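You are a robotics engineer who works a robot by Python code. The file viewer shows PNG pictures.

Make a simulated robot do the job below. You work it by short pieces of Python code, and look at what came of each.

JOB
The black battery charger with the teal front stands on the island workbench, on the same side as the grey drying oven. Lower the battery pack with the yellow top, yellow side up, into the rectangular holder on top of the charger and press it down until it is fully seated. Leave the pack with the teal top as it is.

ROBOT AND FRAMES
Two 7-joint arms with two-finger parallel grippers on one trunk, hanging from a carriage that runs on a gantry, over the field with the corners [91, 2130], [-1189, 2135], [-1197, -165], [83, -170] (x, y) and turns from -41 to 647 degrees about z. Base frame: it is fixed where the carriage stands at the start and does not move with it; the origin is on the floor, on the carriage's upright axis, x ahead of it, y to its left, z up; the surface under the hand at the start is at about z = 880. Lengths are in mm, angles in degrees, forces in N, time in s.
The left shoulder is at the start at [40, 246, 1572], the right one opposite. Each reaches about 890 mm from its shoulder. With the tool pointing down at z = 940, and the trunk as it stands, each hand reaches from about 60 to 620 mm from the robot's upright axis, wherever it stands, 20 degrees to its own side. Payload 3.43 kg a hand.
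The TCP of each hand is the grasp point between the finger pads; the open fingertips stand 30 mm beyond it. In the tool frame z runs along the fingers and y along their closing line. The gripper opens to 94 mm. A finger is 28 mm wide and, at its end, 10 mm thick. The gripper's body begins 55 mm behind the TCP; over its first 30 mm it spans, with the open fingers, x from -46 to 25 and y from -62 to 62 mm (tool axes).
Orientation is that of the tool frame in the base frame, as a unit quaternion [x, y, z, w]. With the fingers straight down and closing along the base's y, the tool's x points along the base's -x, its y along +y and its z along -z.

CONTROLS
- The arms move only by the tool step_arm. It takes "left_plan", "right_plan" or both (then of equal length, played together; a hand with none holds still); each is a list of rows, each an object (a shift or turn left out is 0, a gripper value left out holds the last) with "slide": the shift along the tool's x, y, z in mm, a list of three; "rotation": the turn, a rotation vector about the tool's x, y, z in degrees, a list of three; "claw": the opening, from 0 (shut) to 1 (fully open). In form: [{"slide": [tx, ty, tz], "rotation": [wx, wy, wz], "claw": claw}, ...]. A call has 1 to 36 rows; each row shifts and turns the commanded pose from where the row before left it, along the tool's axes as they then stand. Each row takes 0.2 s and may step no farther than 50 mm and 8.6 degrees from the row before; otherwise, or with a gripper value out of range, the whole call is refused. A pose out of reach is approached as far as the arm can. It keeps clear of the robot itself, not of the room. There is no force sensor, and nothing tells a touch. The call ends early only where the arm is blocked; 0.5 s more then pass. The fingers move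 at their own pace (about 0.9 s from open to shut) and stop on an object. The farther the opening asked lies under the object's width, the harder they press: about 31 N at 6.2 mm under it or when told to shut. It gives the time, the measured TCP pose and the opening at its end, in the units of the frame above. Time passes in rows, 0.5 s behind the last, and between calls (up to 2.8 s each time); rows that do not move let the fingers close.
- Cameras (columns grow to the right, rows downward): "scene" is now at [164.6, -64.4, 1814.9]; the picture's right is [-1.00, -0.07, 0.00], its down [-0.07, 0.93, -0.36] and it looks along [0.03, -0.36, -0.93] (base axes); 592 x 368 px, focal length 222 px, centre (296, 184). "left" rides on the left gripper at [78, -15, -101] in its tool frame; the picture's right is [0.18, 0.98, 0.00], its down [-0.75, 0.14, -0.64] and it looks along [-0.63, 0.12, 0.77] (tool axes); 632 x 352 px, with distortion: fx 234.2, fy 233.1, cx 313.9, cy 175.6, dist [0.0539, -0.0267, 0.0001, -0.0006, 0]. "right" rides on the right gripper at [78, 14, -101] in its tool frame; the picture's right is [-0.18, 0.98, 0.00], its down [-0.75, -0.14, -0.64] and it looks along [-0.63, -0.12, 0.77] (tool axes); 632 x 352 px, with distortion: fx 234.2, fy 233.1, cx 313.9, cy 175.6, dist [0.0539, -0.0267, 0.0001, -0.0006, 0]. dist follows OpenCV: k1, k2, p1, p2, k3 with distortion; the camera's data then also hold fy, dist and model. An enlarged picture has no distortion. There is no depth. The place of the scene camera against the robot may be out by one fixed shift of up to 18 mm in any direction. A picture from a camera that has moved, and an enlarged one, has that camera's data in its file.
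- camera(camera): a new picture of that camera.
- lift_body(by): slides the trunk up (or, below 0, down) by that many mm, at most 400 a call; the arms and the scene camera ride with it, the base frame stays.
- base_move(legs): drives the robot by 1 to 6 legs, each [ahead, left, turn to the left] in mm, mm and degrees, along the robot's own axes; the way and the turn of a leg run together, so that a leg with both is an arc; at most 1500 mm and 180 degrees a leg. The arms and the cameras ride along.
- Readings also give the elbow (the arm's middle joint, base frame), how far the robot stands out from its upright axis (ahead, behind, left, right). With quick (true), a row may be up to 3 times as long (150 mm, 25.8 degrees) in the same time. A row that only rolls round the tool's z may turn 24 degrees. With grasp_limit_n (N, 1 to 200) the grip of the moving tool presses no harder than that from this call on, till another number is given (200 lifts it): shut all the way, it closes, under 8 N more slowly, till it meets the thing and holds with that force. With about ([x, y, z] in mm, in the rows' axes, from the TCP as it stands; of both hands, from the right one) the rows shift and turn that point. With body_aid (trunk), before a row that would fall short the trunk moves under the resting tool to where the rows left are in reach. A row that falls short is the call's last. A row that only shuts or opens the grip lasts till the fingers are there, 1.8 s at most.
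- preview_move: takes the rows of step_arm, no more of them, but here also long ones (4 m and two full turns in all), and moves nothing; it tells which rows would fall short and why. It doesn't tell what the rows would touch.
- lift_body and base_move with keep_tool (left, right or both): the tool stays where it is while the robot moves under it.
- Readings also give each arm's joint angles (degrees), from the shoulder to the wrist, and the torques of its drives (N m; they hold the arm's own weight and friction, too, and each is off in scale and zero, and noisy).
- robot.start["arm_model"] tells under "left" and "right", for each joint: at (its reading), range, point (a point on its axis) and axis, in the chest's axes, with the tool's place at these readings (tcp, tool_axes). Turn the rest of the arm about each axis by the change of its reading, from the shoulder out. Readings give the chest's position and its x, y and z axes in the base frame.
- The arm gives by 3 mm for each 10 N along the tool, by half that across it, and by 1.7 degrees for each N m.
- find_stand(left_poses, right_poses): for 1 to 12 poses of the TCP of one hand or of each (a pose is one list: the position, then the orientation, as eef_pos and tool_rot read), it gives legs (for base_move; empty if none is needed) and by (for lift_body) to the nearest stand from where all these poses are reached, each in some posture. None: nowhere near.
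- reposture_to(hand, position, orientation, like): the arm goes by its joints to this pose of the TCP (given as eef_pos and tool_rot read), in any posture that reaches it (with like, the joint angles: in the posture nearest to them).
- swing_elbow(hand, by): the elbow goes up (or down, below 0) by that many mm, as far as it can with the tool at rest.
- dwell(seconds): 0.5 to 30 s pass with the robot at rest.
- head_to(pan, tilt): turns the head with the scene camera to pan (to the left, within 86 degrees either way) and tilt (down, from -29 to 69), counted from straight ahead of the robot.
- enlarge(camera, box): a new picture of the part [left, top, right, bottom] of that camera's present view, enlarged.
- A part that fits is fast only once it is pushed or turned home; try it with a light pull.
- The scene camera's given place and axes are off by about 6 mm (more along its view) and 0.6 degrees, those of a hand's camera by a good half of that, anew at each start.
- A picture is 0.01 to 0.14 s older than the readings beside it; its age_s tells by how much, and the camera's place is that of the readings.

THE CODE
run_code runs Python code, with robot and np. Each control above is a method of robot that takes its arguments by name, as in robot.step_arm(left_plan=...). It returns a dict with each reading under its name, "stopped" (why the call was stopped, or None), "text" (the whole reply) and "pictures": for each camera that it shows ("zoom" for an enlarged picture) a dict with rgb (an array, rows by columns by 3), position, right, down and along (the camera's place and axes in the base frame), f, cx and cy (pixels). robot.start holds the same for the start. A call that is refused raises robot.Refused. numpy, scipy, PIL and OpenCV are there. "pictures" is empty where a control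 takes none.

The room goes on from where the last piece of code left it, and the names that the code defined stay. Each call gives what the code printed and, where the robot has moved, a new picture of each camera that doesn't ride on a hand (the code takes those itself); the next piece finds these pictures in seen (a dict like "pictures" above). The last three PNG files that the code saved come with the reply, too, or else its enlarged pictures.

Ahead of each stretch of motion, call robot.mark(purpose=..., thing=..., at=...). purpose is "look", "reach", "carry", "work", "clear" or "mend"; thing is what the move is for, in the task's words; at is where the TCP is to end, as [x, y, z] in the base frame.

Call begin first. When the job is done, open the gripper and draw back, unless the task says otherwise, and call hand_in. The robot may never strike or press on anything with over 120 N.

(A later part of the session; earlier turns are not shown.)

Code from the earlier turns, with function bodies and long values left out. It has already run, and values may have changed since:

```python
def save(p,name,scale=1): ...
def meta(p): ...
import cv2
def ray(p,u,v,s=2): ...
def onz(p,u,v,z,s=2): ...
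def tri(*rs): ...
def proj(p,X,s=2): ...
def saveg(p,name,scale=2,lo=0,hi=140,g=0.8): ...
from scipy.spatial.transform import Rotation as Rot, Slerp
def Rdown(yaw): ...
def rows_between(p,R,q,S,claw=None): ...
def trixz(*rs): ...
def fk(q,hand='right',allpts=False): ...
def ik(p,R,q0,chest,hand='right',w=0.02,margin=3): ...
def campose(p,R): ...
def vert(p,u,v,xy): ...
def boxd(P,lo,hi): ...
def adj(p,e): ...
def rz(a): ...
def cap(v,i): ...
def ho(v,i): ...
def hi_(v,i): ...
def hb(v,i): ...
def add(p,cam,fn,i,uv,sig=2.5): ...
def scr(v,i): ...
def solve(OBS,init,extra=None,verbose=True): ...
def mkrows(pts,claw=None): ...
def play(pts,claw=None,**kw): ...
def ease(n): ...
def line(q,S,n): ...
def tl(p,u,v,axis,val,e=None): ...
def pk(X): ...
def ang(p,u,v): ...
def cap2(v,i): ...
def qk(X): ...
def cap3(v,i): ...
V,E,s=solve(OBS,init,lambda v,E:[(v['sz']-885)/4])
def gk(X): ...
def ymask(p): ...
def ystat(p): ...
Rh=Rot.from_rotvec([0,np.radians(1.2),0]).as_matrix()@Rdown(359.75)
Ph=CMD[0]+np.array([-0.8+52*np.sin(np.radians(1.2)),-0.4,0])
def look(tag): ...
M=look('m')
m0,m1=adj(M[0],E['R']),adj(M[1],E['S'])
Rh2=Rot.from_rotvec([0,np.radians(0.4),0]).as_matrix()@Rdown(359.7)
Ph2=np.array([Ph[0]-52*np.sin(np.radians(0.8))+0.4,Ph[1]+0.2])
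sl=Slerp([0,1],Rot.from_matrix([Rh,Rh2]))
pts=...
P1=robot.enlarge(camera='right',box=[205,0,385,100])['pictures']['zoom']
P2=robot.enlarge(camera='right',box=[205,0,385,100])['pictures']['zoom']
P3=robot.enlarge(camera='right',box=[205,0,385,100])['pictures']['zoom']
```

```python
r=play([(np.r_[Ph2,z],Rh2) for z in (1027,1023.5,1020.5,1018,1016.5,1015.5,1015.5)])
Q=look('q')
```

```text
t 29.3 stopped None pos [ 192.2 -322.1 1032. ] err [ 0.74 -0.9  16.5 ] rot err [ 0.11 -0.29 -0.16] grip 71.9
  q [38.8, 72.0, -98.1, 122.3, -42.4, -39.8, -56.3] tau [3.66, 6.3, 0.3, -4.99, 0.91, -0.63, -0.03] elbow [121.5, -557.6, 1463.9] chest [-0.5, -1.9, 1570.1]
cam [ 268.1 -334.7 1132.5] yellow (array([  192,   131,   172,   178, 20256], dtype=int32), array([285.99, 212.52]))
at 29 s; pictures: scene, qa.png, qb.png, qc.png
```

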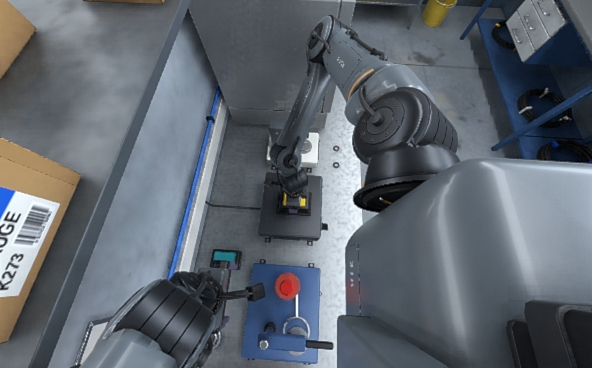

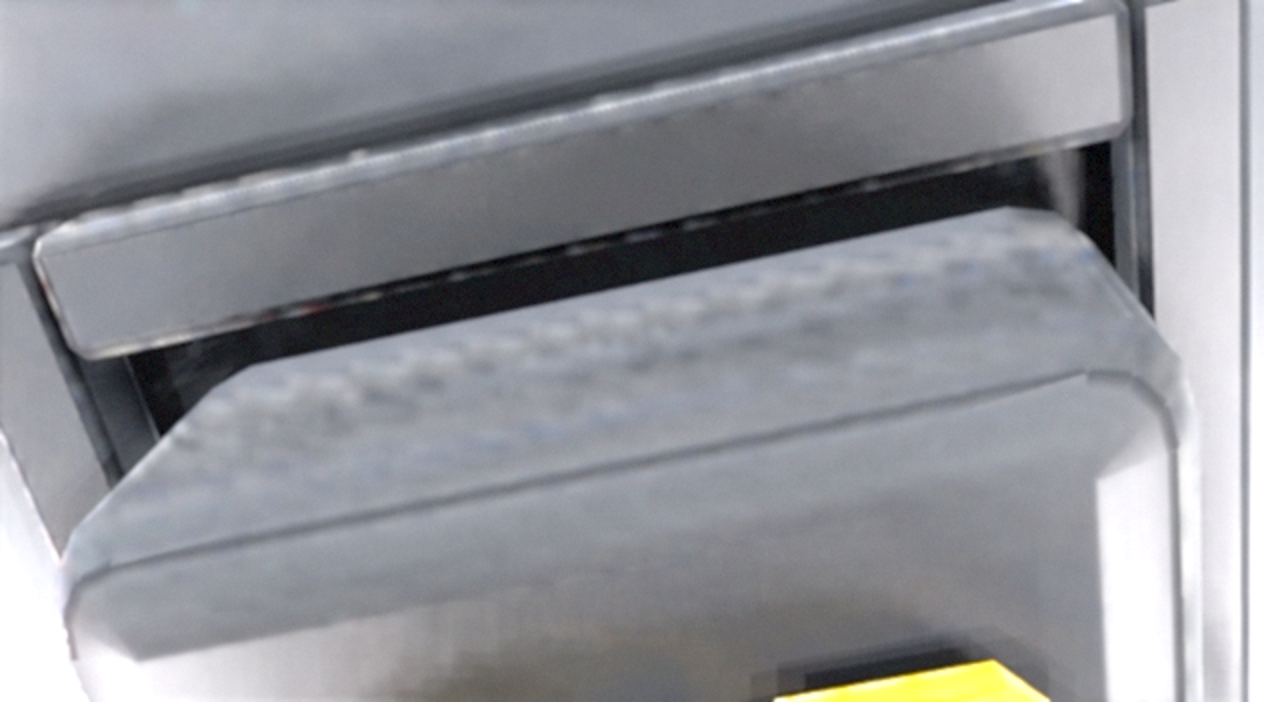

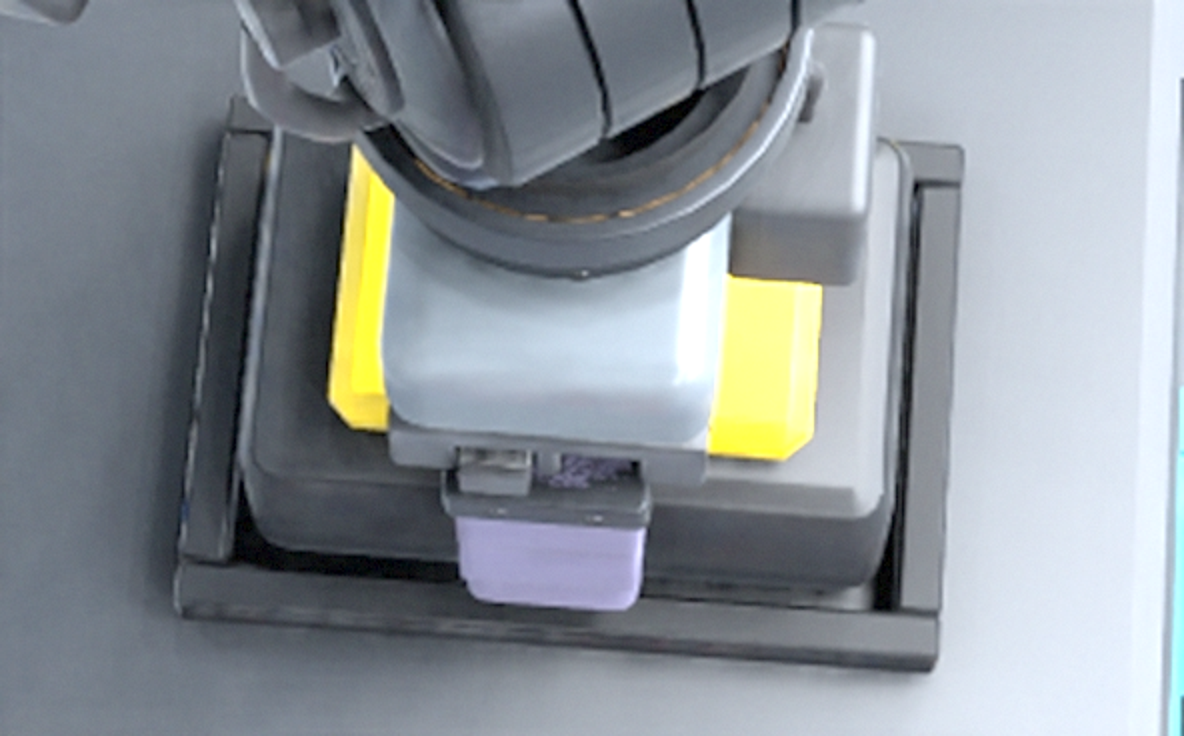

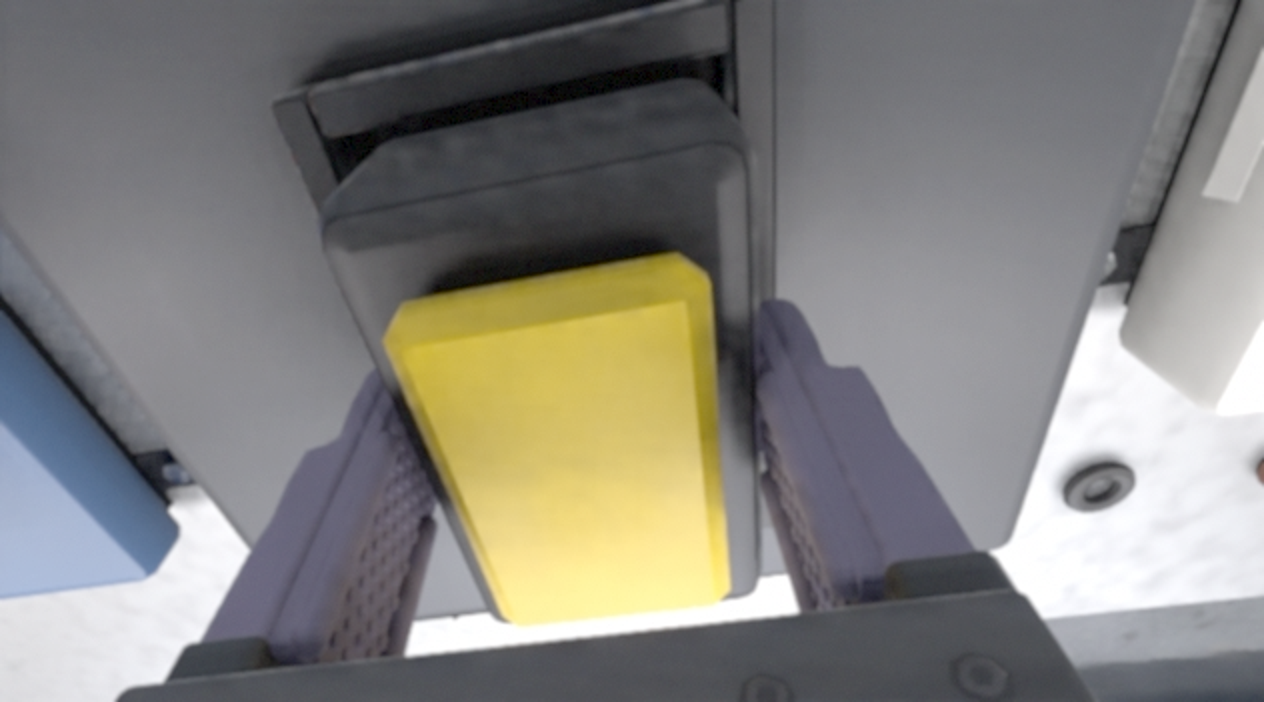

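```python
r=play([(np.r_[Ph2,z],Rh2) for z in (1019,1025,1030,1032.5,1033.3,1033.8)])
S1=robot.enlarge(camera='right',box=[205,0,385,100])['pictures']['zoom']; saveg(S1,'s1.png',hi=120,g=0.7); print(S1['position'])
def shift(a,b,box):
    x0,y0,x1,y1=box
    g=lambda p:cv2.GaussianBlur(p['rgb'].astype(np.float32).mean(2),(0,0),1.0)
    A,B=g(a),g(b); T=A[y0:y1,x0:x1]; m=20
    X0,Y0=max(x0-m,0),max(y0-m,0); c=cv2.matchTemplate(B[Y0:y1+m,X0:x1+m],T,cv2.TM_CCOEFF_NORMED)
    c=cv2.resize(c,None,fx=8,fy=8,interpolation=cv2.INTER_CUBIC); j,i=np.unravel_index(c.argmax(),c.shape)
    return np.array([X0+(i+.5)/8-.5-x0,Y0+(j+.5)/8-.5-y0])
for n,p in [('P1',P1),('P2',P2),('P3',P3),('Q',Q[0]),('S1',S1)]:
    a,b=shift(P3,p,(12,105,75,185)),shift(P3,p,(535,35,600,95)); print(n,a,b,'width change',(b-a)[0])
```

```text
t 30.9 stopped None pos [ 191.2 -319.7 1034.7] err [-0.26  1.5   0.9 ] rot err [ 0.23 -0.29 -0.16] grip 71.9
  q [38.8, 72.4, -97.8, 122.6, -42.7, -39.6, -56.2] tau [8.47, 9.32, 4.19, 6.22, -0.02, 0.02, 0.02] elbow [120.1, -561.6, 1463.4] chest [-0.4, -0.6, 1569.1]
[ 269.6 -333.7 1134.2]
P1 [ 9.56 -5.69] [ 0.56 -4.69] width change -9.0
P2 [ 1.56 -1.44] [ 0.31 -1.31] width change -1.25
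P3 [0.06 0.06] [ 0.06 -0.06] width change 0.0
Q [0.44 1.56] [-0.56  1.56] width change -1.0
S1 [10.44 -2.69] [ 6.69 -2.31] width change -3.75
at 31 s; pictures: scene, s1.png
```

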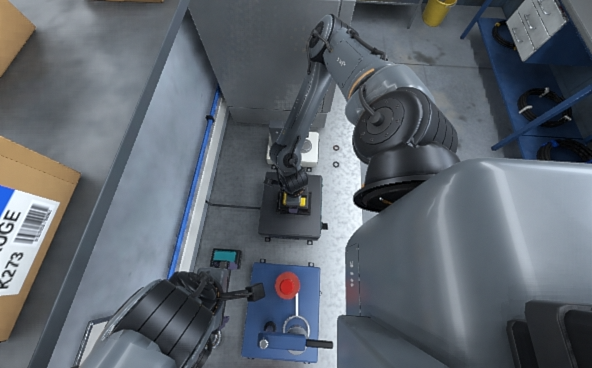

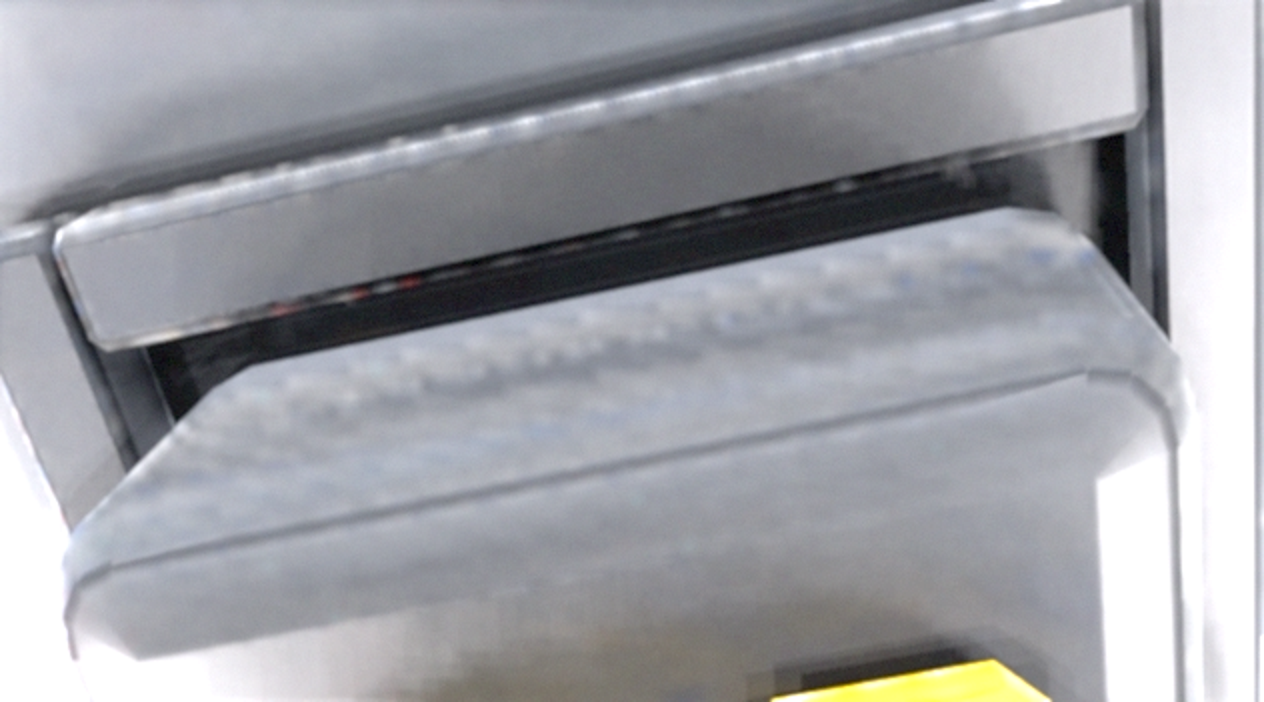

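```python
robot.mark(purpose='work',thing='battery pack with the yellow top',at=[Ph2[0],Ph2[1],1032])
zs=[1037,1045,1057,1070,1079,1082,1079,1071,1062,1054,1048,1043,1038.5,1034.5,1031,1027.5,1024,1021.5,1020,1020]
r=play([(np.r_[Ph2,z],Rh2) for z in zs])
T=look('t')
a,b=shift(P3,T[0],(12,105,75,185)),shift(P3,T[0],(535,35,600,95)); print(a,b,(b-a)[0])
```

```text
t 35.0 stopped None pos [ 190.6 -321.  1032.6] err [-0.86  0.2  12.6 ] rot err [-0.   -0.51 -0.16] grip 71.9
  q [37.4, 72.1, -96.6, 122.3, -42.6, -40.0, -56.7] tau [3.77, 7.45, 0.86, -1.81, 1.88, -0.29, -0.72] elbow [117.9, -559.1, 1461.0] chest [0.7, -1.1, 1570.3]
cam [ 268.  -335.3 1132.5] yellow (array([  193,   132,   171,   179, 21075], dtype=int32), array([286.21, 217.28]))
[5.06 2.69] [2.81 4.31] -2.25
at 35 s; pictures: scene, ta.png, tb.png, tc.png
```

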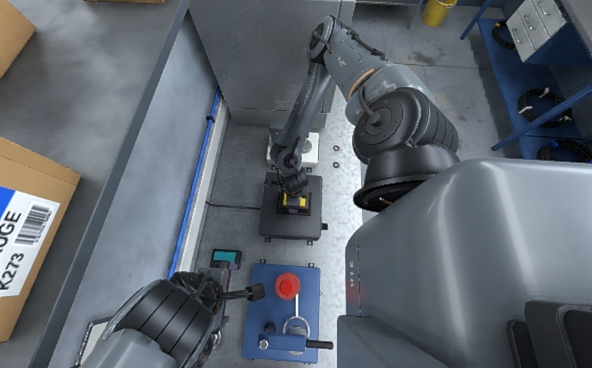

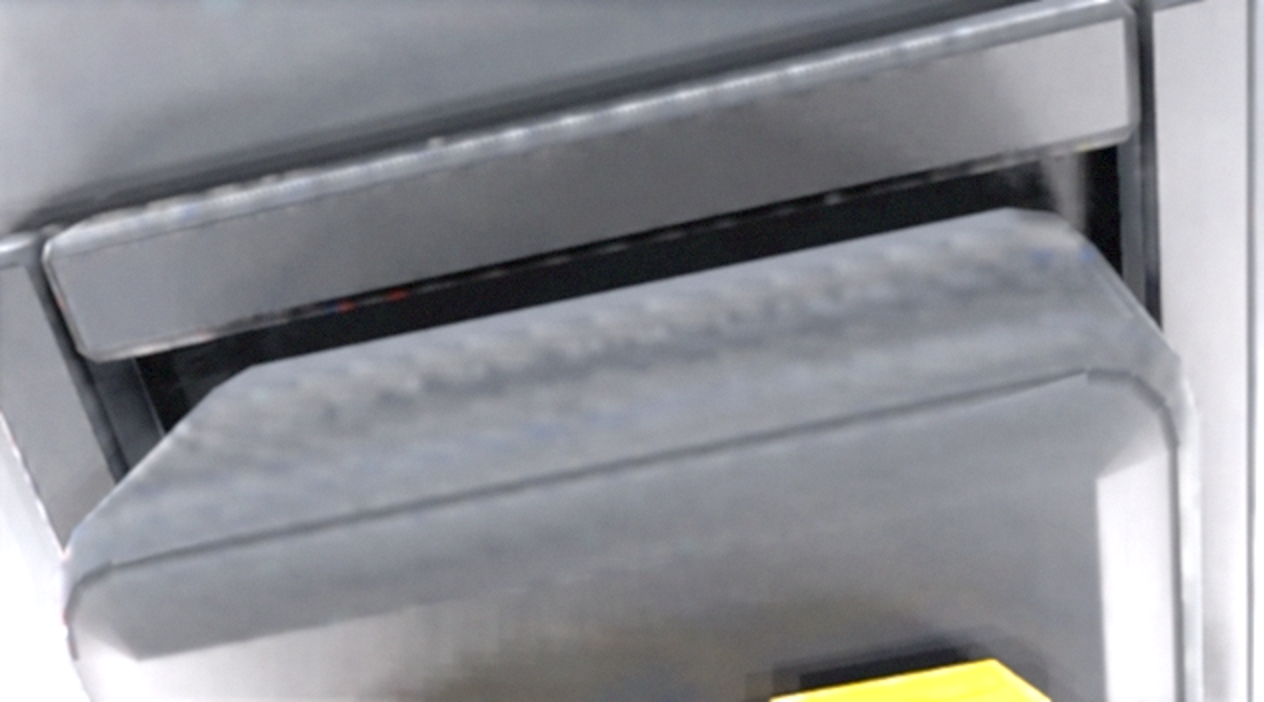

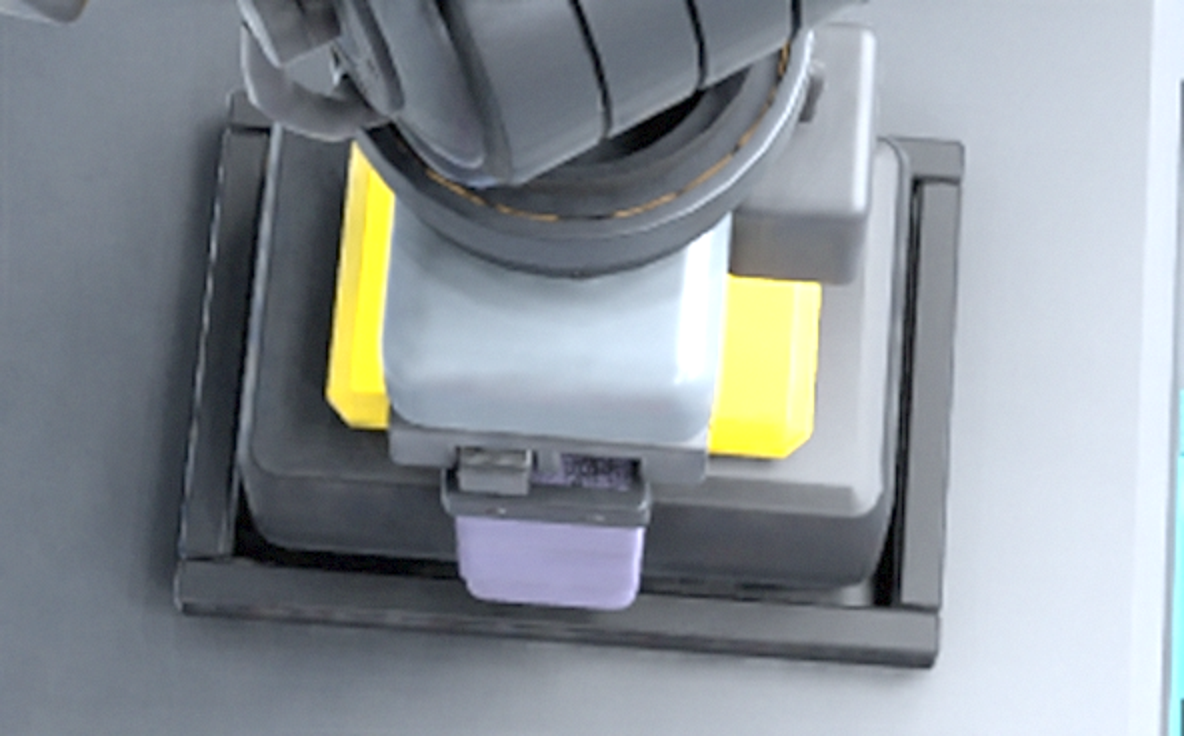

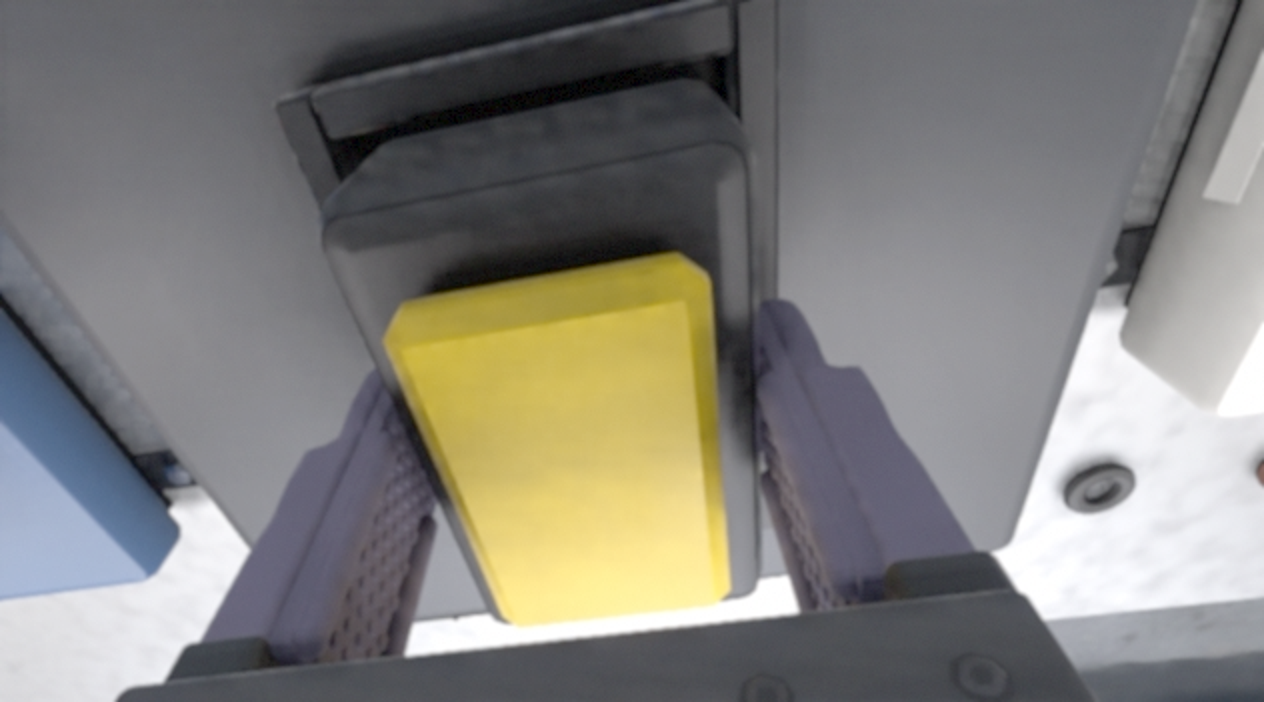

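```python
robot.mark(purpose='clear',thing='battery pack with the yellow top',at=[205,-335,1160])
pts=[(np.r_[Ph2,z],Rh2) for z in (1023,1027,1030,1030)]
r=play(pts,claw=[0,0,0,1])
if r['right_grip_width']>90:
    pts=[(np.array([Ph2[0]+dx,Ph2[1]+dy,z]),Rh2) for dx,dy,z in [(0,0,1034),(0,0,1043),(0,0,1056),(0,0,1073),(2,-2,1096),(6,-6,1122),(10,-10,1143),(13,-13,1156),(14,-14,1160)]]
    r=play(pts,claw=1)
U1=robot.enlarge(camera='scene',box=[270,186,320,219])['pictures']['zoom']; saveg(U1,'u1.png',hi=150,g=0.7)
U2=robot.enlarge(camera='right',box=[190,0,400,170])['pictures']['zoom']; saveg(U2,'u2.png',hi=180,g=0.7)
U3=robot.enlarge(camera='scene',box=[190,130,370,290])['pictures']['zoom']; save(U3,'u3.png',2)
```

```text
t 36.3 stopped None pos [ 192.6 -319.9 1029.5] err [ 1.14  1.3  -0.5 ] rot err [-0.   -0.4  -0.16] grip 93.9
  q [37.3, 72.0, -96.6, 121.9, -42.3, -39.9, -57.0] tau [6.8, 9.14, 3.03, 4.93, 0.11, 0.06, -0.05] elbow [117.6, -558.1, 1460.7] chest [0.8, 0.1, 1569.5]
t 38.5 stopped None pos [ 205.4 -336.  1159.8] err [-0.06 -0.8  -0.2 ] rot err [ 0.12 -0.17 -0.04] grip 93.9
  q [48.6, 83.9, -86.0, 140.4, -67.5, -30.4, -39.5] tau [6.41, 8.17, 4.01, 3.63, 0.11, 0.01, -0.05] elbow [93.1, -578.5, 1528.2] chest [0.8, 0.1, 1569.7]
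at 39 s; pictures: scene, u1.png, u2.png, u3.png
```

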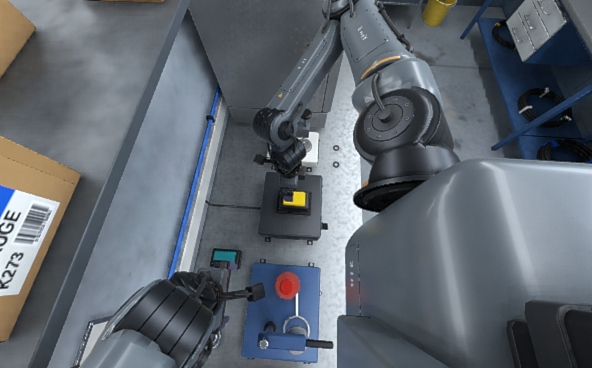

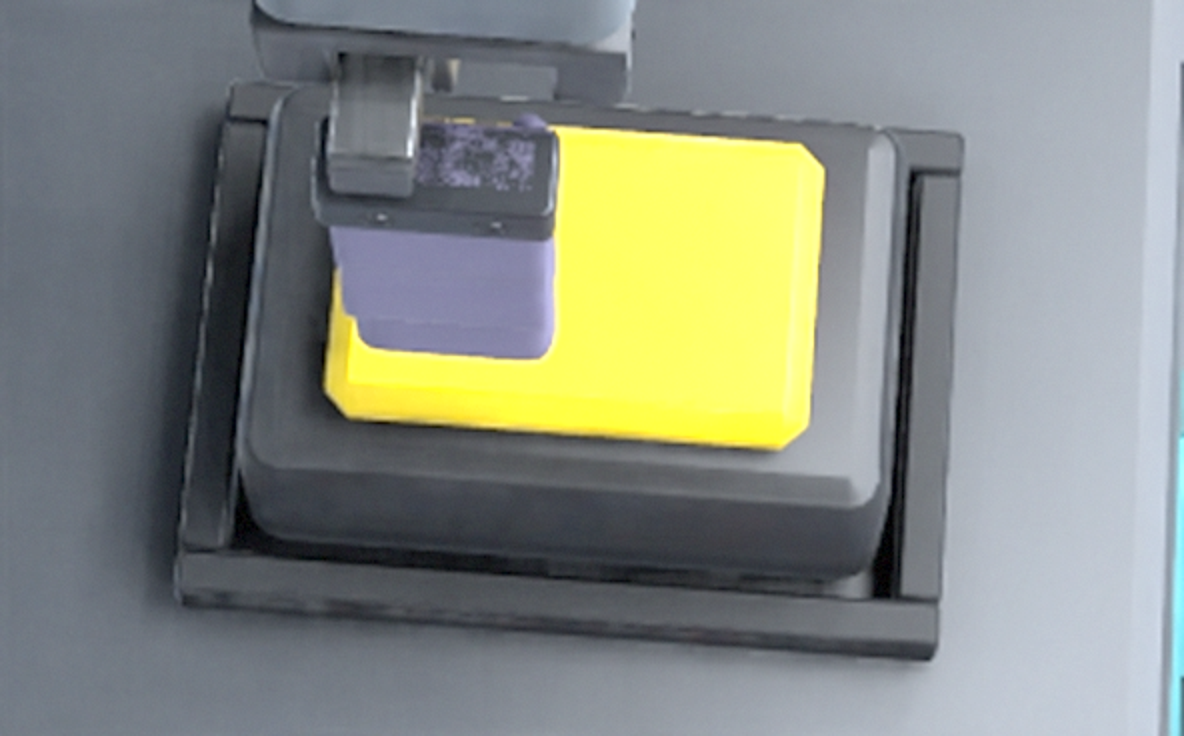

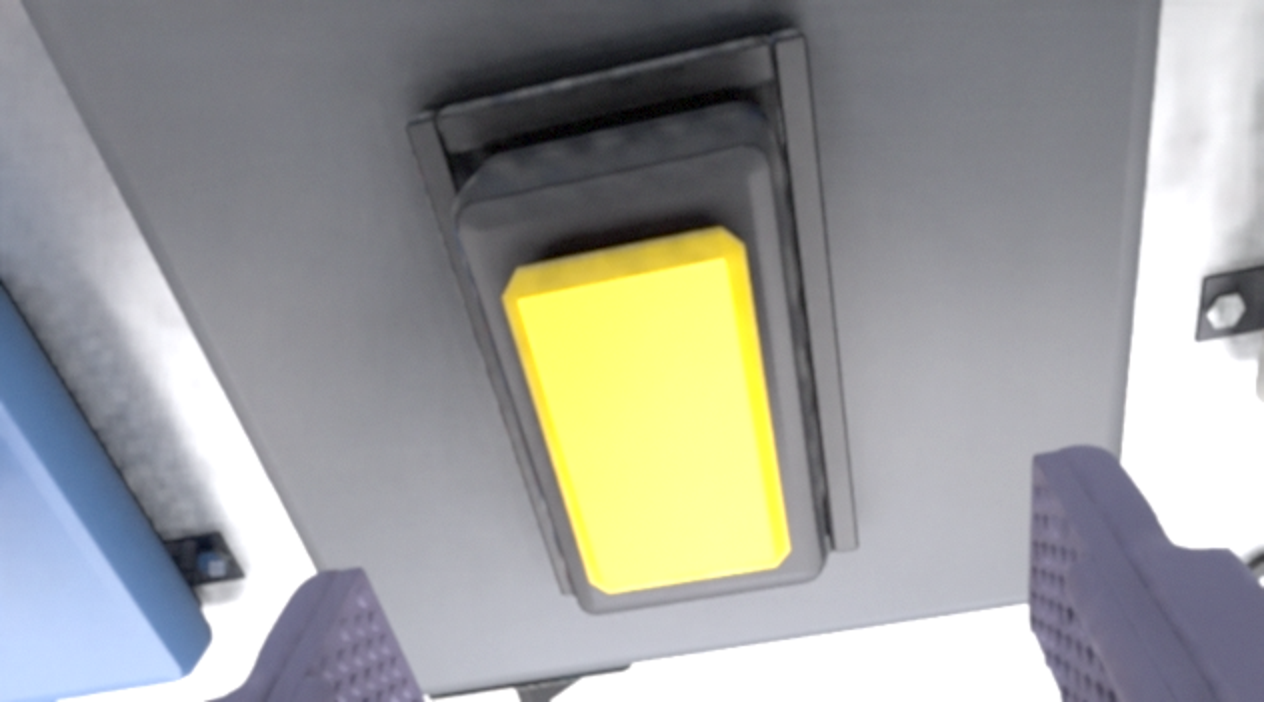

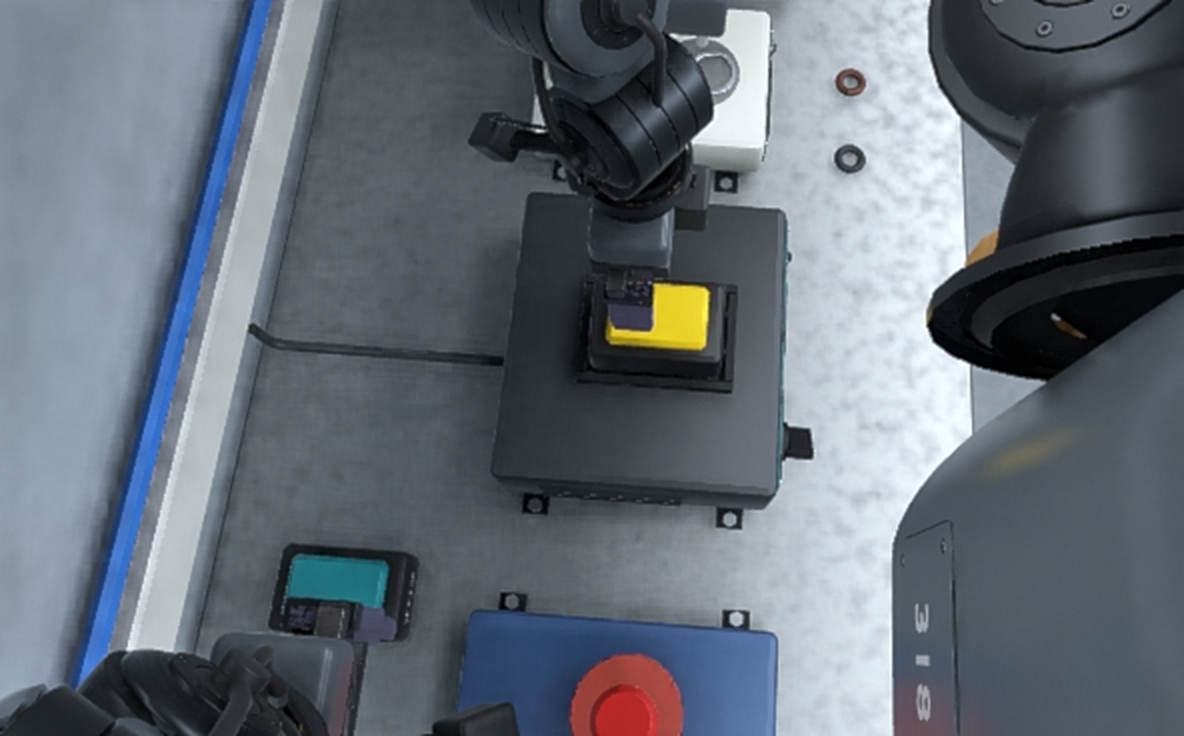

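```python
u1,u2=adj(U1,E['S']),adj(U2,E['R'])
capz=[tri(ray(u1,*a),ray(u2,*b)) for a,b in [((795,165),(775,560)),((783,411),(608,588)),((347,381),(518,298))]]
rimz=[tri(ray(u1,*a),ray(u2,*b)) for a,b in [((235,85),(803,39)),((960,136),(857,549)),((181,587),(408,127))]]
print(capz); print(rimz)
print('cap over rim',np.mean([c[0][2] for c in capz])-np.mean([c[0][2] for c in rimz]),'expected on the floor',V['pz']-880.5-V['hh'])
print('centre of cap',(capz[0][0]+capz[2][0])/2,'centre of holder',(rimz[1][0]+rimz[2][0])/2)
```

```text
[(array([ 157.81, -341.08, 1049.5 ]), [0.5, 0.5]), (array([ 157.06, -299.06, 1049.2 ]), [0.5, 0.5]), (array([ 227.85, -298.22, 1049.98]), [0.4, 0.4])]
[(array([ 255.54, -362.56, 1006.94]), [0.5, 0.5]), (array([ 128.48, -364.31, 1002.71]), [1.2, 1.2]), (array([ 255.2 , -273.67, 1003.07]), [0.2, 0.2])]
cap over rim 45.3185504476902 expected on the floor 50.13112032885688
centre of cap [ 192.83 -319.65 1049.74] centre of holder [ 191.84 -318.99 1002.89]
at 39 s; pictures: none, as the robot has not moved
```

Request:
hand_in()

```text
Handed in.
```

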